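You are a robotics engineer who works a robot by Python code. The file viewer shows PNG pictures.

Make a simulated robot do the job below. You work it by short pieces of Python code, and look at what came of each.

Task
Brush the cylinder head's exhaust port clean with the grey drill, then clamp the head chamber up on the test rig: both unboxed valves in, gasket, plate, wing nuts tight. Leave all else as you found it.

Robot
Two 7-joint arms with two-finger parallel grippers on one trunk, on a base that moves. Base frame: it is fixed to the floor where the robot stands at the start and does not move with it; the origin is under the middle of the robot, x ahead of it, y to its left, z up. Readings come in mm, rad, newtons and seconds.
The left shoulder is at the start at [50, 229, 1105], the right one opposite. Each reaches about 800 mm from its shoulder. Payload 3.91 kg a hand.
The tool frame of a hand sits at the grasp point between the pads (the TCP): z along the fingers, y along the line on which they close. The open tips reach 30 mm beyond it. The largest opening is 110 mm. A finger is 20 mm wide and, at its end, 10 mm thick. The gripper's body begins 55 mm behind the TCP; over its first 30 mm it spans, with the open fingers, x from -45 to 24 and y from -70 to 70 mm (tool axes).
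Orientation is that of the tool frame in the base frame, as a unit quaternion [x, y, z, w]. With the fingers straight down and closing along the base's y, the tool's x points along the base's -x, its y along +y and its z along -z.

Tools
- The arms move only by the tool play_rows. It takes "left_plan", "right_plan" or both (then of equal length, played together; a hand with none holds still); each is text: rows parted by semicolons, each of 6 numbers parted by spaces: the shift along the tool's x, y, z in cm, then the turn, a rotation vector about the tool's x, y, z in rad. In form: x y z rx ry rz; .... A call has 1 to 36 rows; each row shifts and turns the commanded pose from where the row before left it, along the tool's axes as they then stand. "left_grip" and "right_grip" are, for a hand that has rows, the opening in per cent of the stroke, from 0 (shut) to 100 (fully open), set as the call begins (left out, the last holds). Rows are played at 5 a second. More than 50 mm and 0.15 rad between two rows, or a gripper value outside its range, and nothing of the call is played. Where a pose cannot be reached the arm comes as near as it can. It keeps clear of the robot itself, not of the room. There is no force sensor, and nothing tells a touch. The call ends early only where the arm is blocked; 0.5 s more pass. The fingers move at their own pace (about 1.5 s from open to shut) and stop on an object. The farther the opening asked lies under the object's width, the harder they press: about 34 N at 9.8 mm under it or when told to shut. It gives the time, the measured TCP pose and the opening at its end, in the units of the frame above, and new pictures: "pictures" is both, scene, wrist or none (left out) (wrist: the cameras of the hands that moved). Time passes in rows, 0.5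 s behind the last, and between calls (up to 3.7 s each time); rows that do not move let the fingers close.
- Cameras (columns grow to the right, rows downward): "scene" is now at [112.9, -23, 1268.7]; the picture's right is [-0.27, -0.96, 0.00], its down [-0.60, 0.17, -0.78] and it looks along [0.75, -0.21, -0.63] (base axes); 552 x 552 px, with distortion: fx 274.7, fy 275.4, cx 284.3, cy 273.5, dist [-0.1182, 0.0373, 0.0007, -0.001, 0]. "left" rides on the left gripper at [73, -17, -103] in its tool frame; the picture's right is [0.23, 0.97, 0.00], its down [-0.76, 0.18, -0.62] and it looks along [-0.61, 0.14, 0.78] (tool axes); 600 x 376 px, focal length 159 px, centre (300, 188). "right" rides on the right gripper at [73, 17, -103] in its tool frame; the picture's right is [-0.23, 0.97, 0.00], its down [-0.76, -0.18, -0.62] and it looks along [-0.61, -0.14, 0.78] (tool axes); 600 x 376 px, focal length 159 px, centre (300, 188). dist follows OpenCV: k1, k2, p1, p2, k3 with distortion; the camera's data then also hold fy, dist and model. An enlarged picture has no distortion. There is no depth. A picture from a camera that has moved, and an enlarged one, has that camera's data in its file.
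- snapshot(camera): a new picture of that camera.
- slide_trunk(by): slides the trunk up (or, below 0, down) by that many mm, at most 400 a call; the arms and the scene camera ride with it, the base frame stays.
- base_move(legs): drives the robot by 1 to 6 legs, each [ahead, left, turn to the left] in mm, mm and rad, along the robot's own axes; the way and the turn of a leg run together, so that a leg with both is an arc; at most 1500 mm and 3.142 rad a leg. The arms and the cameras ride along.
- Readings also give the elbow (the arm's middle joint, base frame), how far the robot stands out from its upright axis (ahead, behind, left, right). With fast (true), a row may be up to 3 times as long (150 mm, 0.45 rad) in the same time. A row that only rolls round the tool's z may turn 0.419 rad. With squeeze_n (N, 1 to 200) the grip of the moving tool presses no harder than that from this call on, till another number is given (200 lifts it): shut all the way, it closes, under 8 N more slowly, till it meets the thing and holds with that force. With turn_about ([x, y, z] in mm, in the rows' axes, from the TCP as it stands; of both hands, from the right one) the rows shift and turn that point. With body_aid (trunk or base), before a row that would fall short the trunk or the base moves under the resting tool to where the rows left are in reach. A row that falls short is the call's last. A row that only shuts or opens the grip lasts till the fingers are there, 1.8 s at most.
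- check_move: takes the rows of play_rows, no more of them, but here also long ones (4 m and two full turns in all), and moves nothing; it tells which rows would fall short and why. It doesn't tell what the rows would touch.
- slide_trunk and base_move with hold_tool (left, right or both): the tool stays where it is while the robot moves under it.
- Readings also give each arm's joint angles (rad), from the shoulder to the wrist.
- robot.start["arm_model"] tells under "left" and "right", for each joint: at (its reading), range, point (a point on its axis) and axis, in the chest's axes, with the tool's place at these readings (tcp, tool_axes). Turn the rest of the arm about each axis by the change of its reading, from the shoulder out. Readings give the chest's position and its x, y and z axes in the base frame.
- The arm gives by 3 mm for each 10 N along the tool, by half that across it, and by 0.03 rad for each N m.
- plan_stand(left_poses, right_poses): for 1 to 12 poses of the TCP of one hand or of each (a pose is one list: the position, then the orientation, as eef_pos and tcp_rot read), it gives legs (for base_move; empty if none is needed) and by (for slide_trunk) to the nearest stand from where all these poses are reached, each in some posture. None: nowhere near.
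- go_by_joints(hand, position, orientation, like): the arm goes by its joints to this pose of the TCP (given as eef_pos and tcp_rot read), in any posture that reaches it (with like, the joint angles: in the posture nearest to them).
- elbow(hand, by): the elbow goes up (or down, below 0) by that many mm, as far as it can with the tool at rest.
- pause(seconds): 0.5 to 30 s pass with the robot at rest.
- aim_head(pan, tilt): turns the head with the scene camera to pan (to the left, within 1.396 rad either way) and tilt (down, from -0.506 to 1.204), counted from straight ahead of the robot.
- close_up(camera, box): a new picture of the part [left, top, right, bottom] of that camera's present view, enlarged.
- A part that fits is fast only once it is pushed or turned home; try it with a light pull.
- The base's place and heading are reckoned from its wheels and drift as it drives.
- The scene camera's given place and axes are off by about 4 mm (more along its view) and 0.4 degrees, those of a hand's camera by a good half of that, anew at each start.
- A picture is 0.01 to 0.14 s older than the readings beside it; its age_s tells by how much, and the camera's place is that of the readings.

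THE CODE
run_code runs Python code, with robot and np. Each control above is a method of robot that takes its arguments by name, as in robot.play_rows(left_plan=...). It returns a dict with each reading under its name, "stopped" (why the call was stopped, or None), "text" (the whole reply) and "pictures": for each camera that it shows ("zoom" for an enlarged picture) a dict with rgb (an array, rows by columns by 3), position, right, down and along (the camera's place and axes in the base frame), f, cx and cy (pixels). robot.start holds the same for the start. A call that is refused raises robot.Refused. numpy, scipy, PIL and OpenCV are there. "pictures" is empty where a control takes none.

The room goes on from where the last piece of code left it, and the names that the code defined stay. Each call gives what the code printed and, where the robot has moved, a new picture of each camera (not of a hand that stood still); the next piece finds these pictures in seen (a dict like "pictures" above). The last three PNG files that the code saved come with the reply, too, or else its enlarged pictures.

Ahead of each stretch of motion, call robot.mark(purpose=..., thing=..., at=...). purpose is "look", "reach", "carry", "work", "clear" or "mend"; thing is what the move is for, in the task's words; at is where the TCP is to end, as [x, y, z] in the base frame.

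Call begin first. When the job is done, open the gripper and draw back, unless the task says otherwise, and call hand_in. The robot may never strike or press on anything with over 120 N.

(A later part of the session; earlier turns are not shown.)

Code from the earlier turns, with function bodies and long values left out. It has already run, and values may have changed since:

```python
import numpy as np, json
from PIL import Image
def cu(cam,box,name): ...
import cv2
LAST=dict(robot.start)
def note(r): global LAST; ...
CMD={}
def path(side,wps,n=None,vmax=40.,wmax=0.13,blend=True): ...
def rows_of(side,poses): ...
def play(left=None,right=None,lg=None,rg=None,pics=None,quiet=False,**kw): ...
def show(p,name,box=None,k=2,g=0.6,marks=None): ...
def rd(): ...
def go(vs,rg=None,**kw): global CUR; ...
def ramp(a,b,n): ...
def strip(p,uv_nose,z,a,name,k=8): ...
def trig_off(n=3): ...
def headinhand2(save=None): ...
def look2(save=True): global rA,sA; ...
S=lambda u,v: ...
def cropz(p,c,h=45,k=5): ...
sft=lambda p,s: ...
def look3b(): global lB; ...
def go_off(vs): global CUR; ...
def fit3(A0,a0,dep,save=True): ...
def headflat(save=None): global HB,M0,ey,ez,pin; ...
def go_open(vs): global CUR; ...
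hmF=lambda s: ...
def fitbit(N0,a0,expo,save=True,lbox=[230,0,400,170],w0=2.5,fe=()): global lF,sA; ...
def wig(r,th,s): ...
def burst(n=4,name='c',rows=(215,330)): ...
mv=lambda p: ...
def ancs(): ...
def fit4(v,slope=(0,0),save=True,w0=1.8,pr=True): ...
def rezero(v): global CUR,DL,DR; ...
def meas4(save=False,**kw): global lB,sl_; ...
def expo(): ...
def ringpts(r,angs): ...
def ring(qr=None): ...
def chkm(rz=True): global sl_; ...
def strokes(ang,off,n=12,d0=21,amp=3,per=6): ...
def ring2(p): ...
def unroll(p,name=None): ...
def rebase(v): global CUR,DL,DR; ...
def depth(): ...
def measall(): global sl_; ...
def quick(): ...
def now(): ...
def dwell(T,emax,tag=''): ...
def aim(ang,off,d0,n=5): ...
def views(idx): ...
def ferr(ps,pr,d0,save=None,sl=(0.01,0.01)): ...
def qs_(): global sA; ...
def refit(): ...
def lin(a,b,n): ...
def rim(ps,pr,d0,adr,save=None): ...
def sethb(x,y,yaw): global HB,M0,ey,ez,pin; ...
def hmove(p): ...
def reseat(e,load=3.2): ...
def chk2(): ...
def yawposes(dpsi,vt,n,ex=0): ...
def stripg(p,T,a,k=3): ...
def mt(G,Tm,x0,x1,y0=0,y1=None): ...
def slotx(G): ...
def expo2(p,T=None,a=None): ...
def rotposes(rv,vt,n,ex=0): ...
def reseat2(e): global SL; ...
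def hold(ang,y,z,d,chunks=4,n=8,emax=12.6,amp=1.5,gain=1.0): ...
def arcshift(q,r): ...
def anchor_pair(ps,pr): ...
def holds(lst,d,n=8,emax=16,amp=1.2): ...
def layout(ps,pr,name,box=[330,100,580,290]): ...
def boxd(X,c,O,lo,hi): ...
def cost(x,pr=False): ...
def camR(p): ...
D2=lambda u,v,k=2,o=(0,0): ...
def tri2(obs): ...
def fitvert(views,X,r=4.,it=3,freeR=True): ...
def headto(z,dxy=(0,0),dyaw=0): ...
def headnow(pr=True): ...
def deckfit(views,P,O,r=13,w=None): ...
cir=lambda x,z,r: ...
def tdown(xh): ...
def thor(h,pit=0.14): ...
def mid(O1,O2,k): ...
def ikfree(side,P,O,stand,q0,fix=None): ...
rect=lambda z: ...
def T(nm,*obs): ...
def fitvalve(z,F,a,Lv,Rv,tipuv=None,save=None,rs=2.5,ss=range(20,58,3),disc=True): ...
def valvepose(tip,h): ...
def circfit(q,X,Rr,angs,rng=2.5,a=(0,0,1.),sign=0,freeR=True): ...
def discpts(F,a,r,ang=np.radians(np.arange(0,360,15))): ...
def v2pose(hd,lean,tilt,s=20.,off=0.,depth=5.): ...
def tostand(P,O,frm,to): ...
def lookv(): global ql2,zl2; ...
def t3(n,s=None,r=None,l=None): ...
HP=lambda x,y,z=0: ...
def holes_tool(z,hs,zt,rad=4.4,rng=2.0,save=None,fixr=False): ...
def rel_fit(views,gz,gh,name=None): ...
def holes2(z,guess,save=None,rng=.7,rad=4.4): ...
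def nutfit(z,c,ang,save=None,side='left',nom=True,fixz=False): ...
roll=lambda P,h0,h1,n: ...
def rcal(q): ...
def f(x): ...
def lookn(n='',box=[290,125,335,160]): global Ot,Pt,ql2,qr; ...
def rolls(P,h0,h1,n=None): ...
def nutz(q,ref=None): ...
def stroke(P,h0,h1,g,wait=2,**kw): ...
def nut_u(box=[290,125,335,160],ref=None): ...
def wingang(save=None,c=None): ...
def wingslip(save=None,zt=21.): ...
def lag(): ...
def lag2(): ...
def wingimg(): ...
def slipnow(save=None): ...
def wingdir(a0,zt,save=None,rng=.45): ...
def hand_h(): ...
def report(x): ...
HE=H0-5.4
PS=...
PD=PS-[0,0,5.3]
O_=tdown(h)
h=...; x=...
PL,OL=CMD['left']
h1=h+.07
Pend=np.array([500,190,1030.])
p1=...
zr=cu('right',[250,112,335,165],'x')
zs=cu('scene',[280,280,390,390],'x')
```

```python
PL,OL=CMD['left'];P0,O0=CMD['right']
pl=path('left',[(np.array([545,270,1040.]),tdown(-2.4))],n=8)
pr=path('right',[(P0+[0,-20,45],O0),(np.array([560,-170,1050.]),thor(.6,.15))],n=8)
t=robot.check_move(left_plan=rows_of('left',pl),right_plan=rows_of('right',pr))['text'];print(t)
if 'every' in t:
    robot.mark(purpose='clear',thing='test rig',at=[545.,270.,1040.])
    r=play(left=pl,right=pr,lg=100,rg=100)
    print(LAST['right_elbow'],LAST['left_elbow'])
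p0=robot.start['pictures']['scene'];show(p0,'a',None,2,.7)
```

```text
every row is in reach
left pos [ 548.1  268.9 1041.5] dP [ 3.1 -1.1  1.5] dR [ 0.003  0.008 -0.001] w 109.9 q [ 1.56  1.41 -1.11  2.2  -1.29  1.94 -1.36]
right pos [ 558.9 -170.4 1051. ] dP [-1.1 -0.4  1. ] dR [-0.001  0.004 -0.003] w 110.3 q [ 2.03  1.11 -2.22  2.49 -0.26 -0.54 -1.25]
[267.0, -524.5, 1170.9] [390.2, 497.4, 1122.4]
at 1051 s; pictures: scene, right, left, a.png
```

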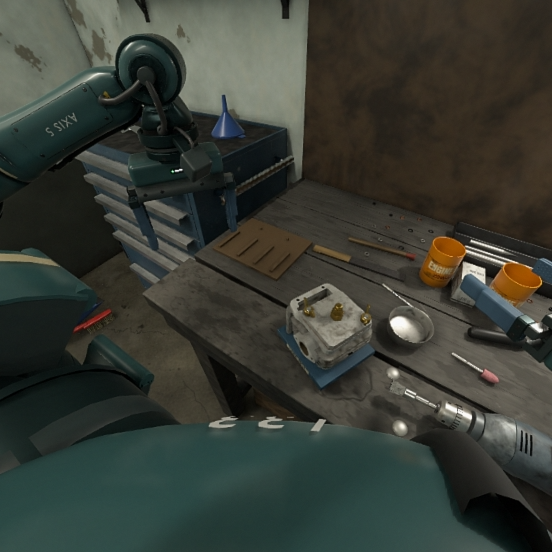

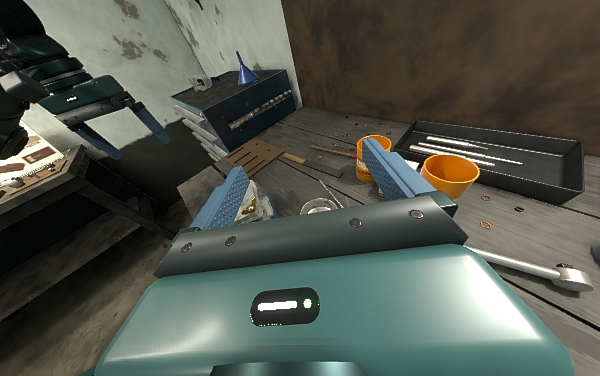

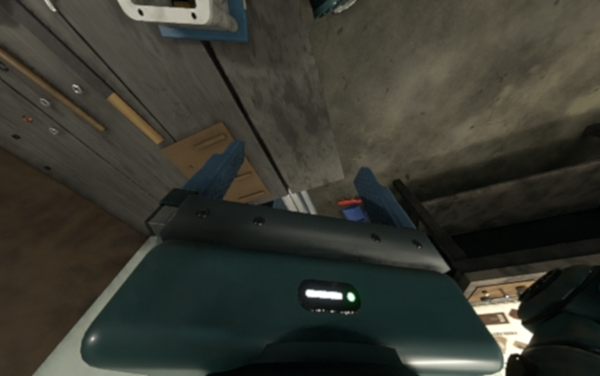

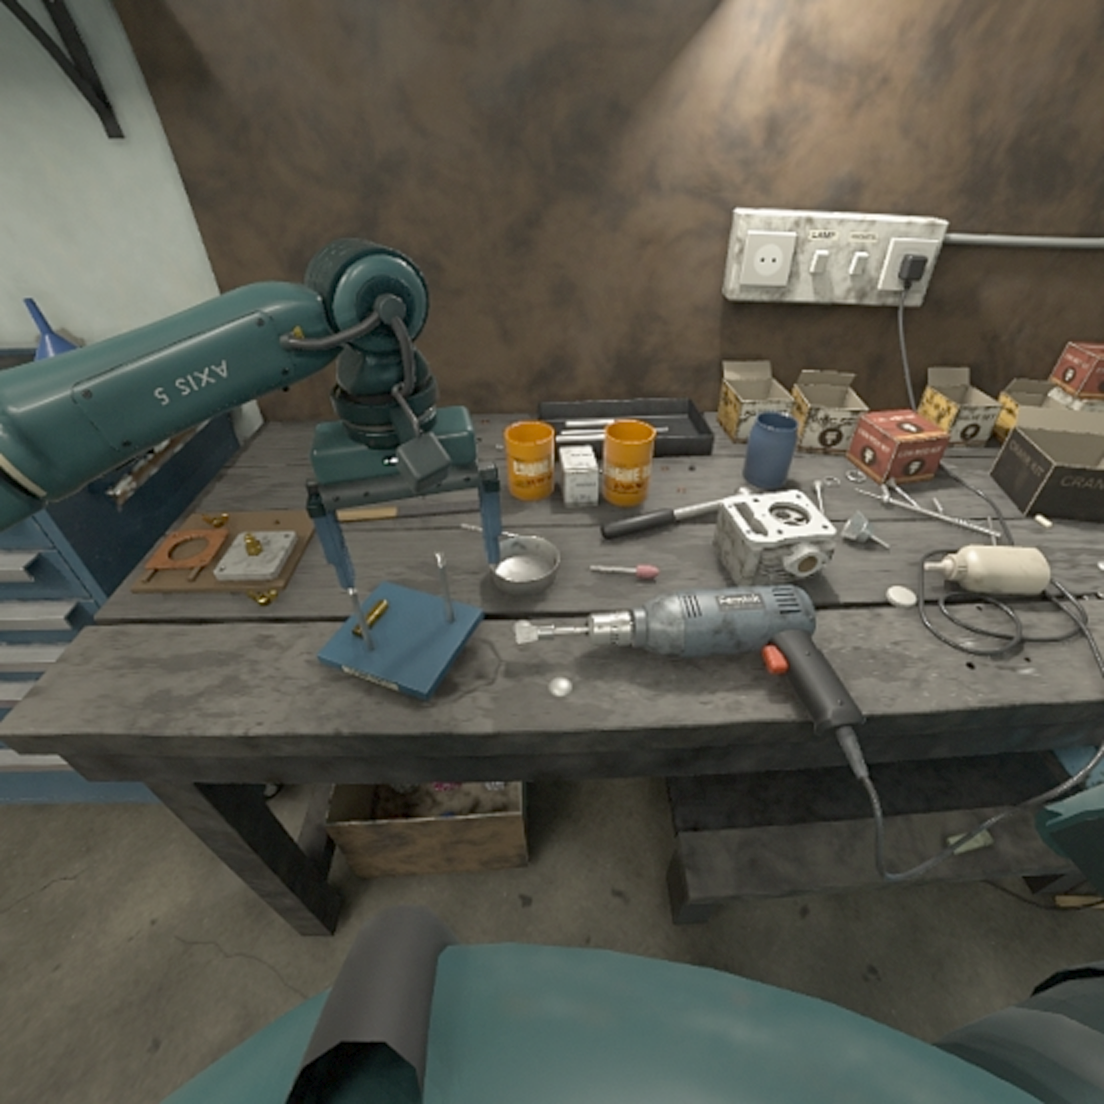

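```python
def ortho(p,z=808,x0=280,x1=1000,y0=-950,y1=450,k=.85):
    ys=np.arange(y1,y0,-1/k);xs=np.arange(x1,x0,-1/k);Y,X=np.meshgrid(ys,xs)
    P=np.stack([X,Y,np.full_like(X,z)],-1)-np.array(p['position']);zc=P@np.array(p['along']);a=(P@np.array(p['right']))/zc;b=(P@np.array(p['down']))/zc
    k1,k2,p1_,p2_,k3=[-0.1182,0.0373,0.0007,-0.001,0];r2=a*a+b*b;d=1+k1*r2+k2*r2*r2
    u=284.3+274.7*(a*d+2*p1_*a*b+p2_*(r2+2*a*a));v=273.5+275.4*(b*d+p1_*(r2+2*b*b)+2*p2_*a*b);u[(zc<0)|(r2>4)]=-10
    im=cv2.remap(p['rgb'],u.astype(np.float32),v.astype(np.float32),cv2.INTER_CUBIC);return np.clip((im/255.)**.7*255,0,255).astype(np.uint8)
pa=robot.snapshot(camera='scene')['pictures']['scene']
robot.mark(purpose='look',thing='bench',at=[float(x) for x in CMD['left'][0]])
r=note(robot.aim_head(pan=-.35,tilt=.65));pb=r['pictures']['scene']
o0=ortho(p0);ob=ortho(pb);oa=ortho(pa);ob[:,:430]=oa[:,:430]
for im in (o0,ob):
    for y in range(-900,450,100): cv2.line(im,(int((450-y)*.85),0),(int((450-y)*.85),im.shape[0]),(0,255,255),1)
    for x in range(300,1000,100): cv2.line(im,(0,int((1000-x)*.85)),(im.shape[1],int((1000-x)*.85)),(0,255,255),1)
Image.fromarray(np.vstack([o0,ob])).save('a.png')
```

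```text
at 1052 s; pictures: scene, a.png
```

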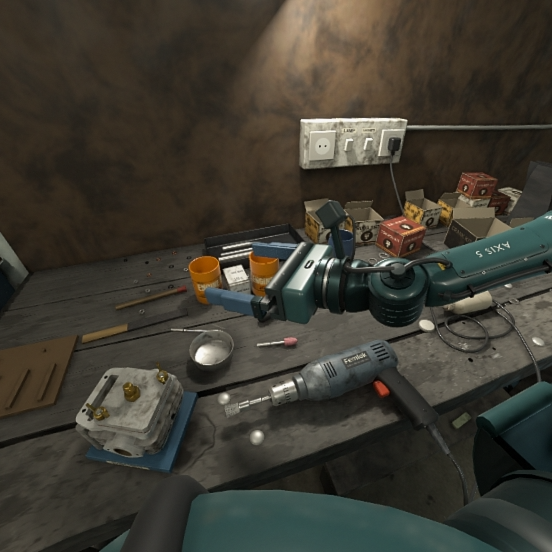

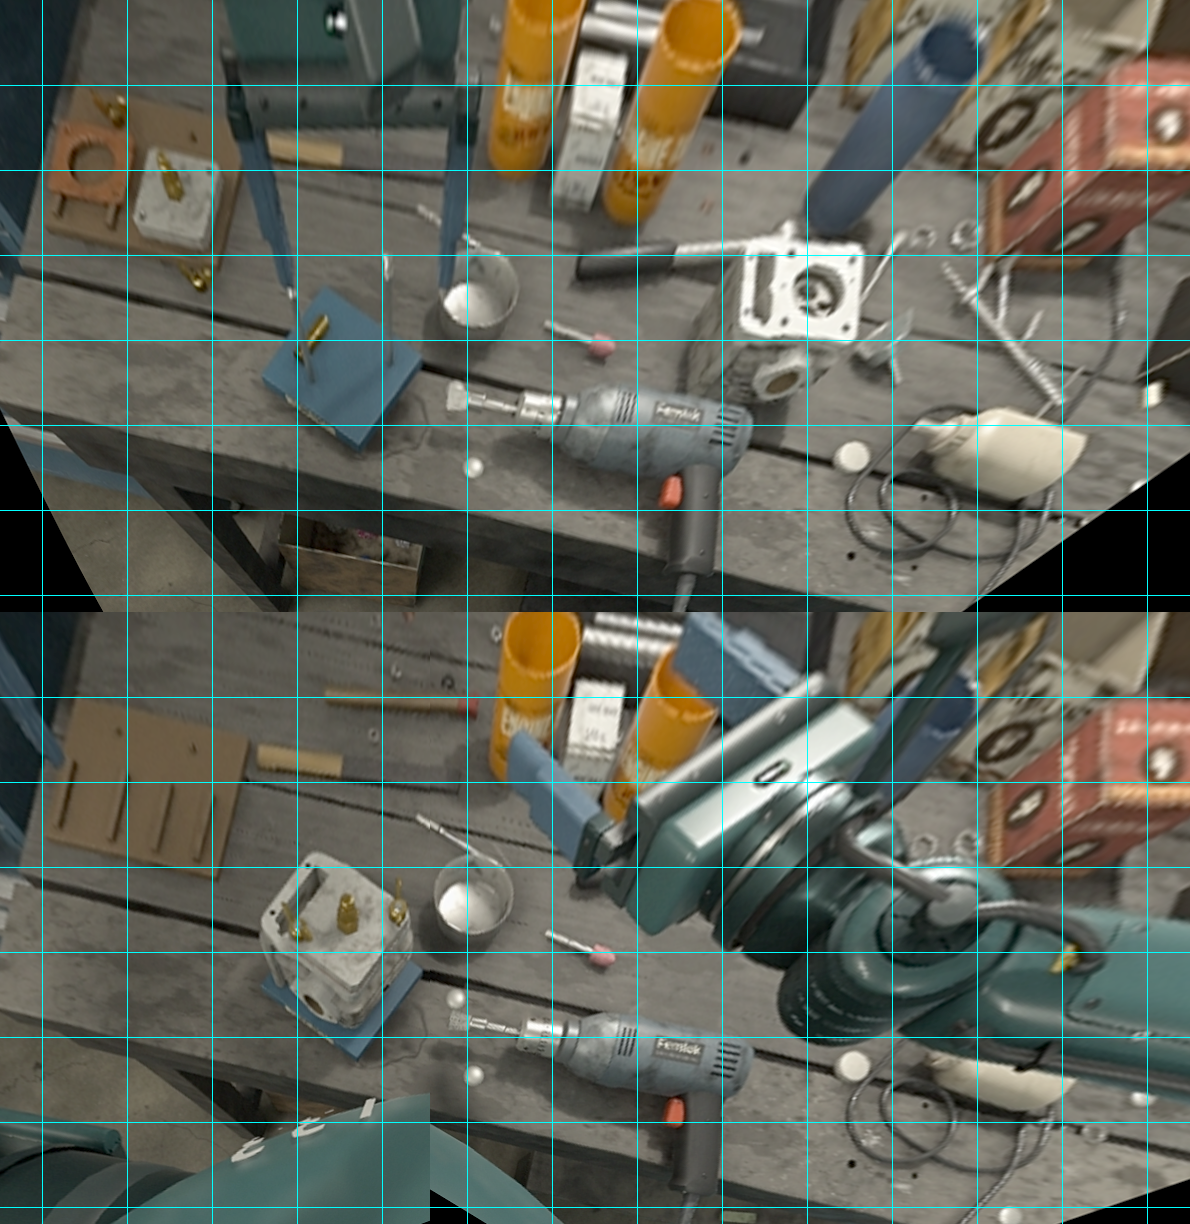

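```python
z1=cu('scene',[295,100,415,185],'x');show(z1,'a',None,2,.7)
show(p0,'b',[355,95,480,160],8,.7)
z2=cu('scene',[215,300,455,450],'x');show(z2,'c',None,2,.7)
```

```text
at 1052 s; pictures: b.png, x.png, c.png
```

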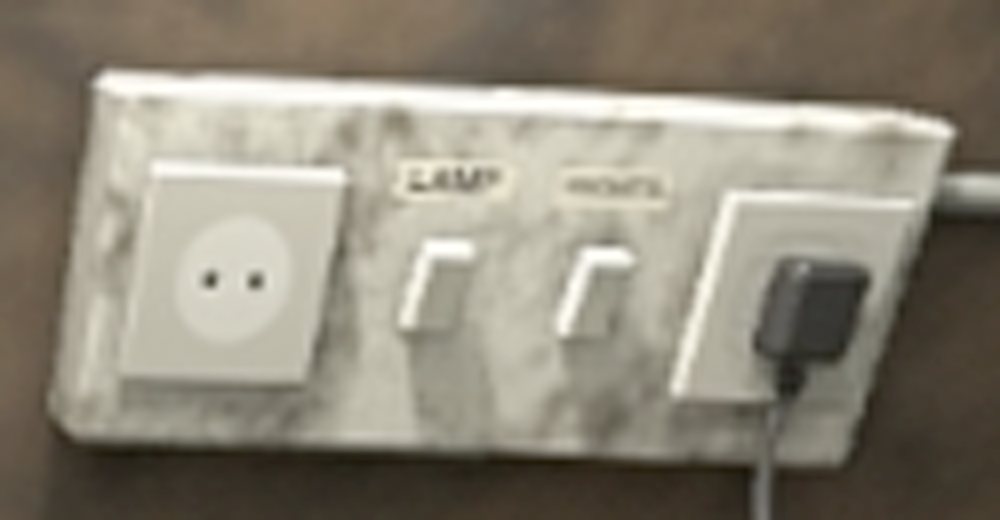

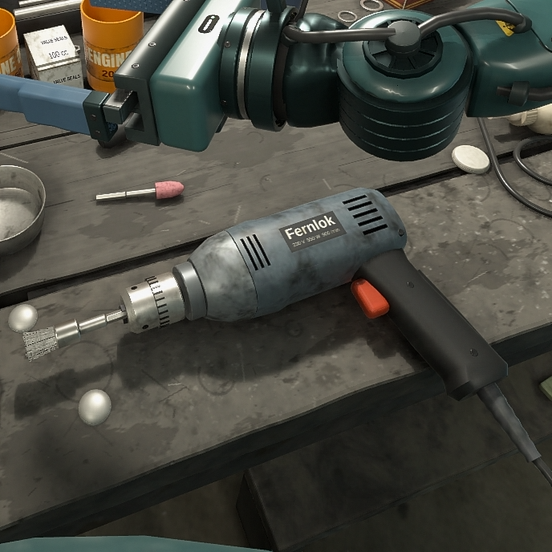

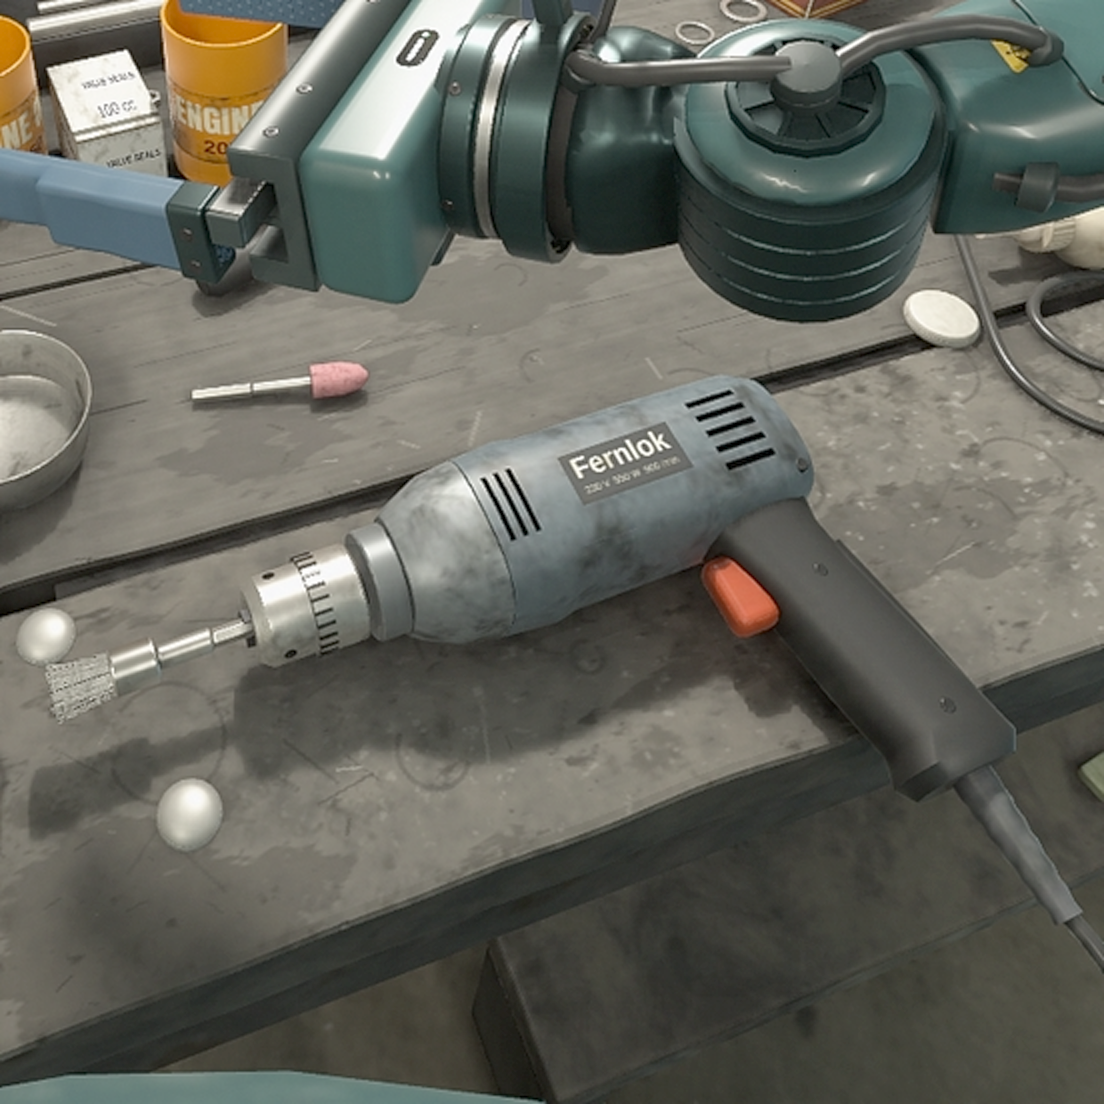

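Request:
hand_in()

```text
Handed in.
```

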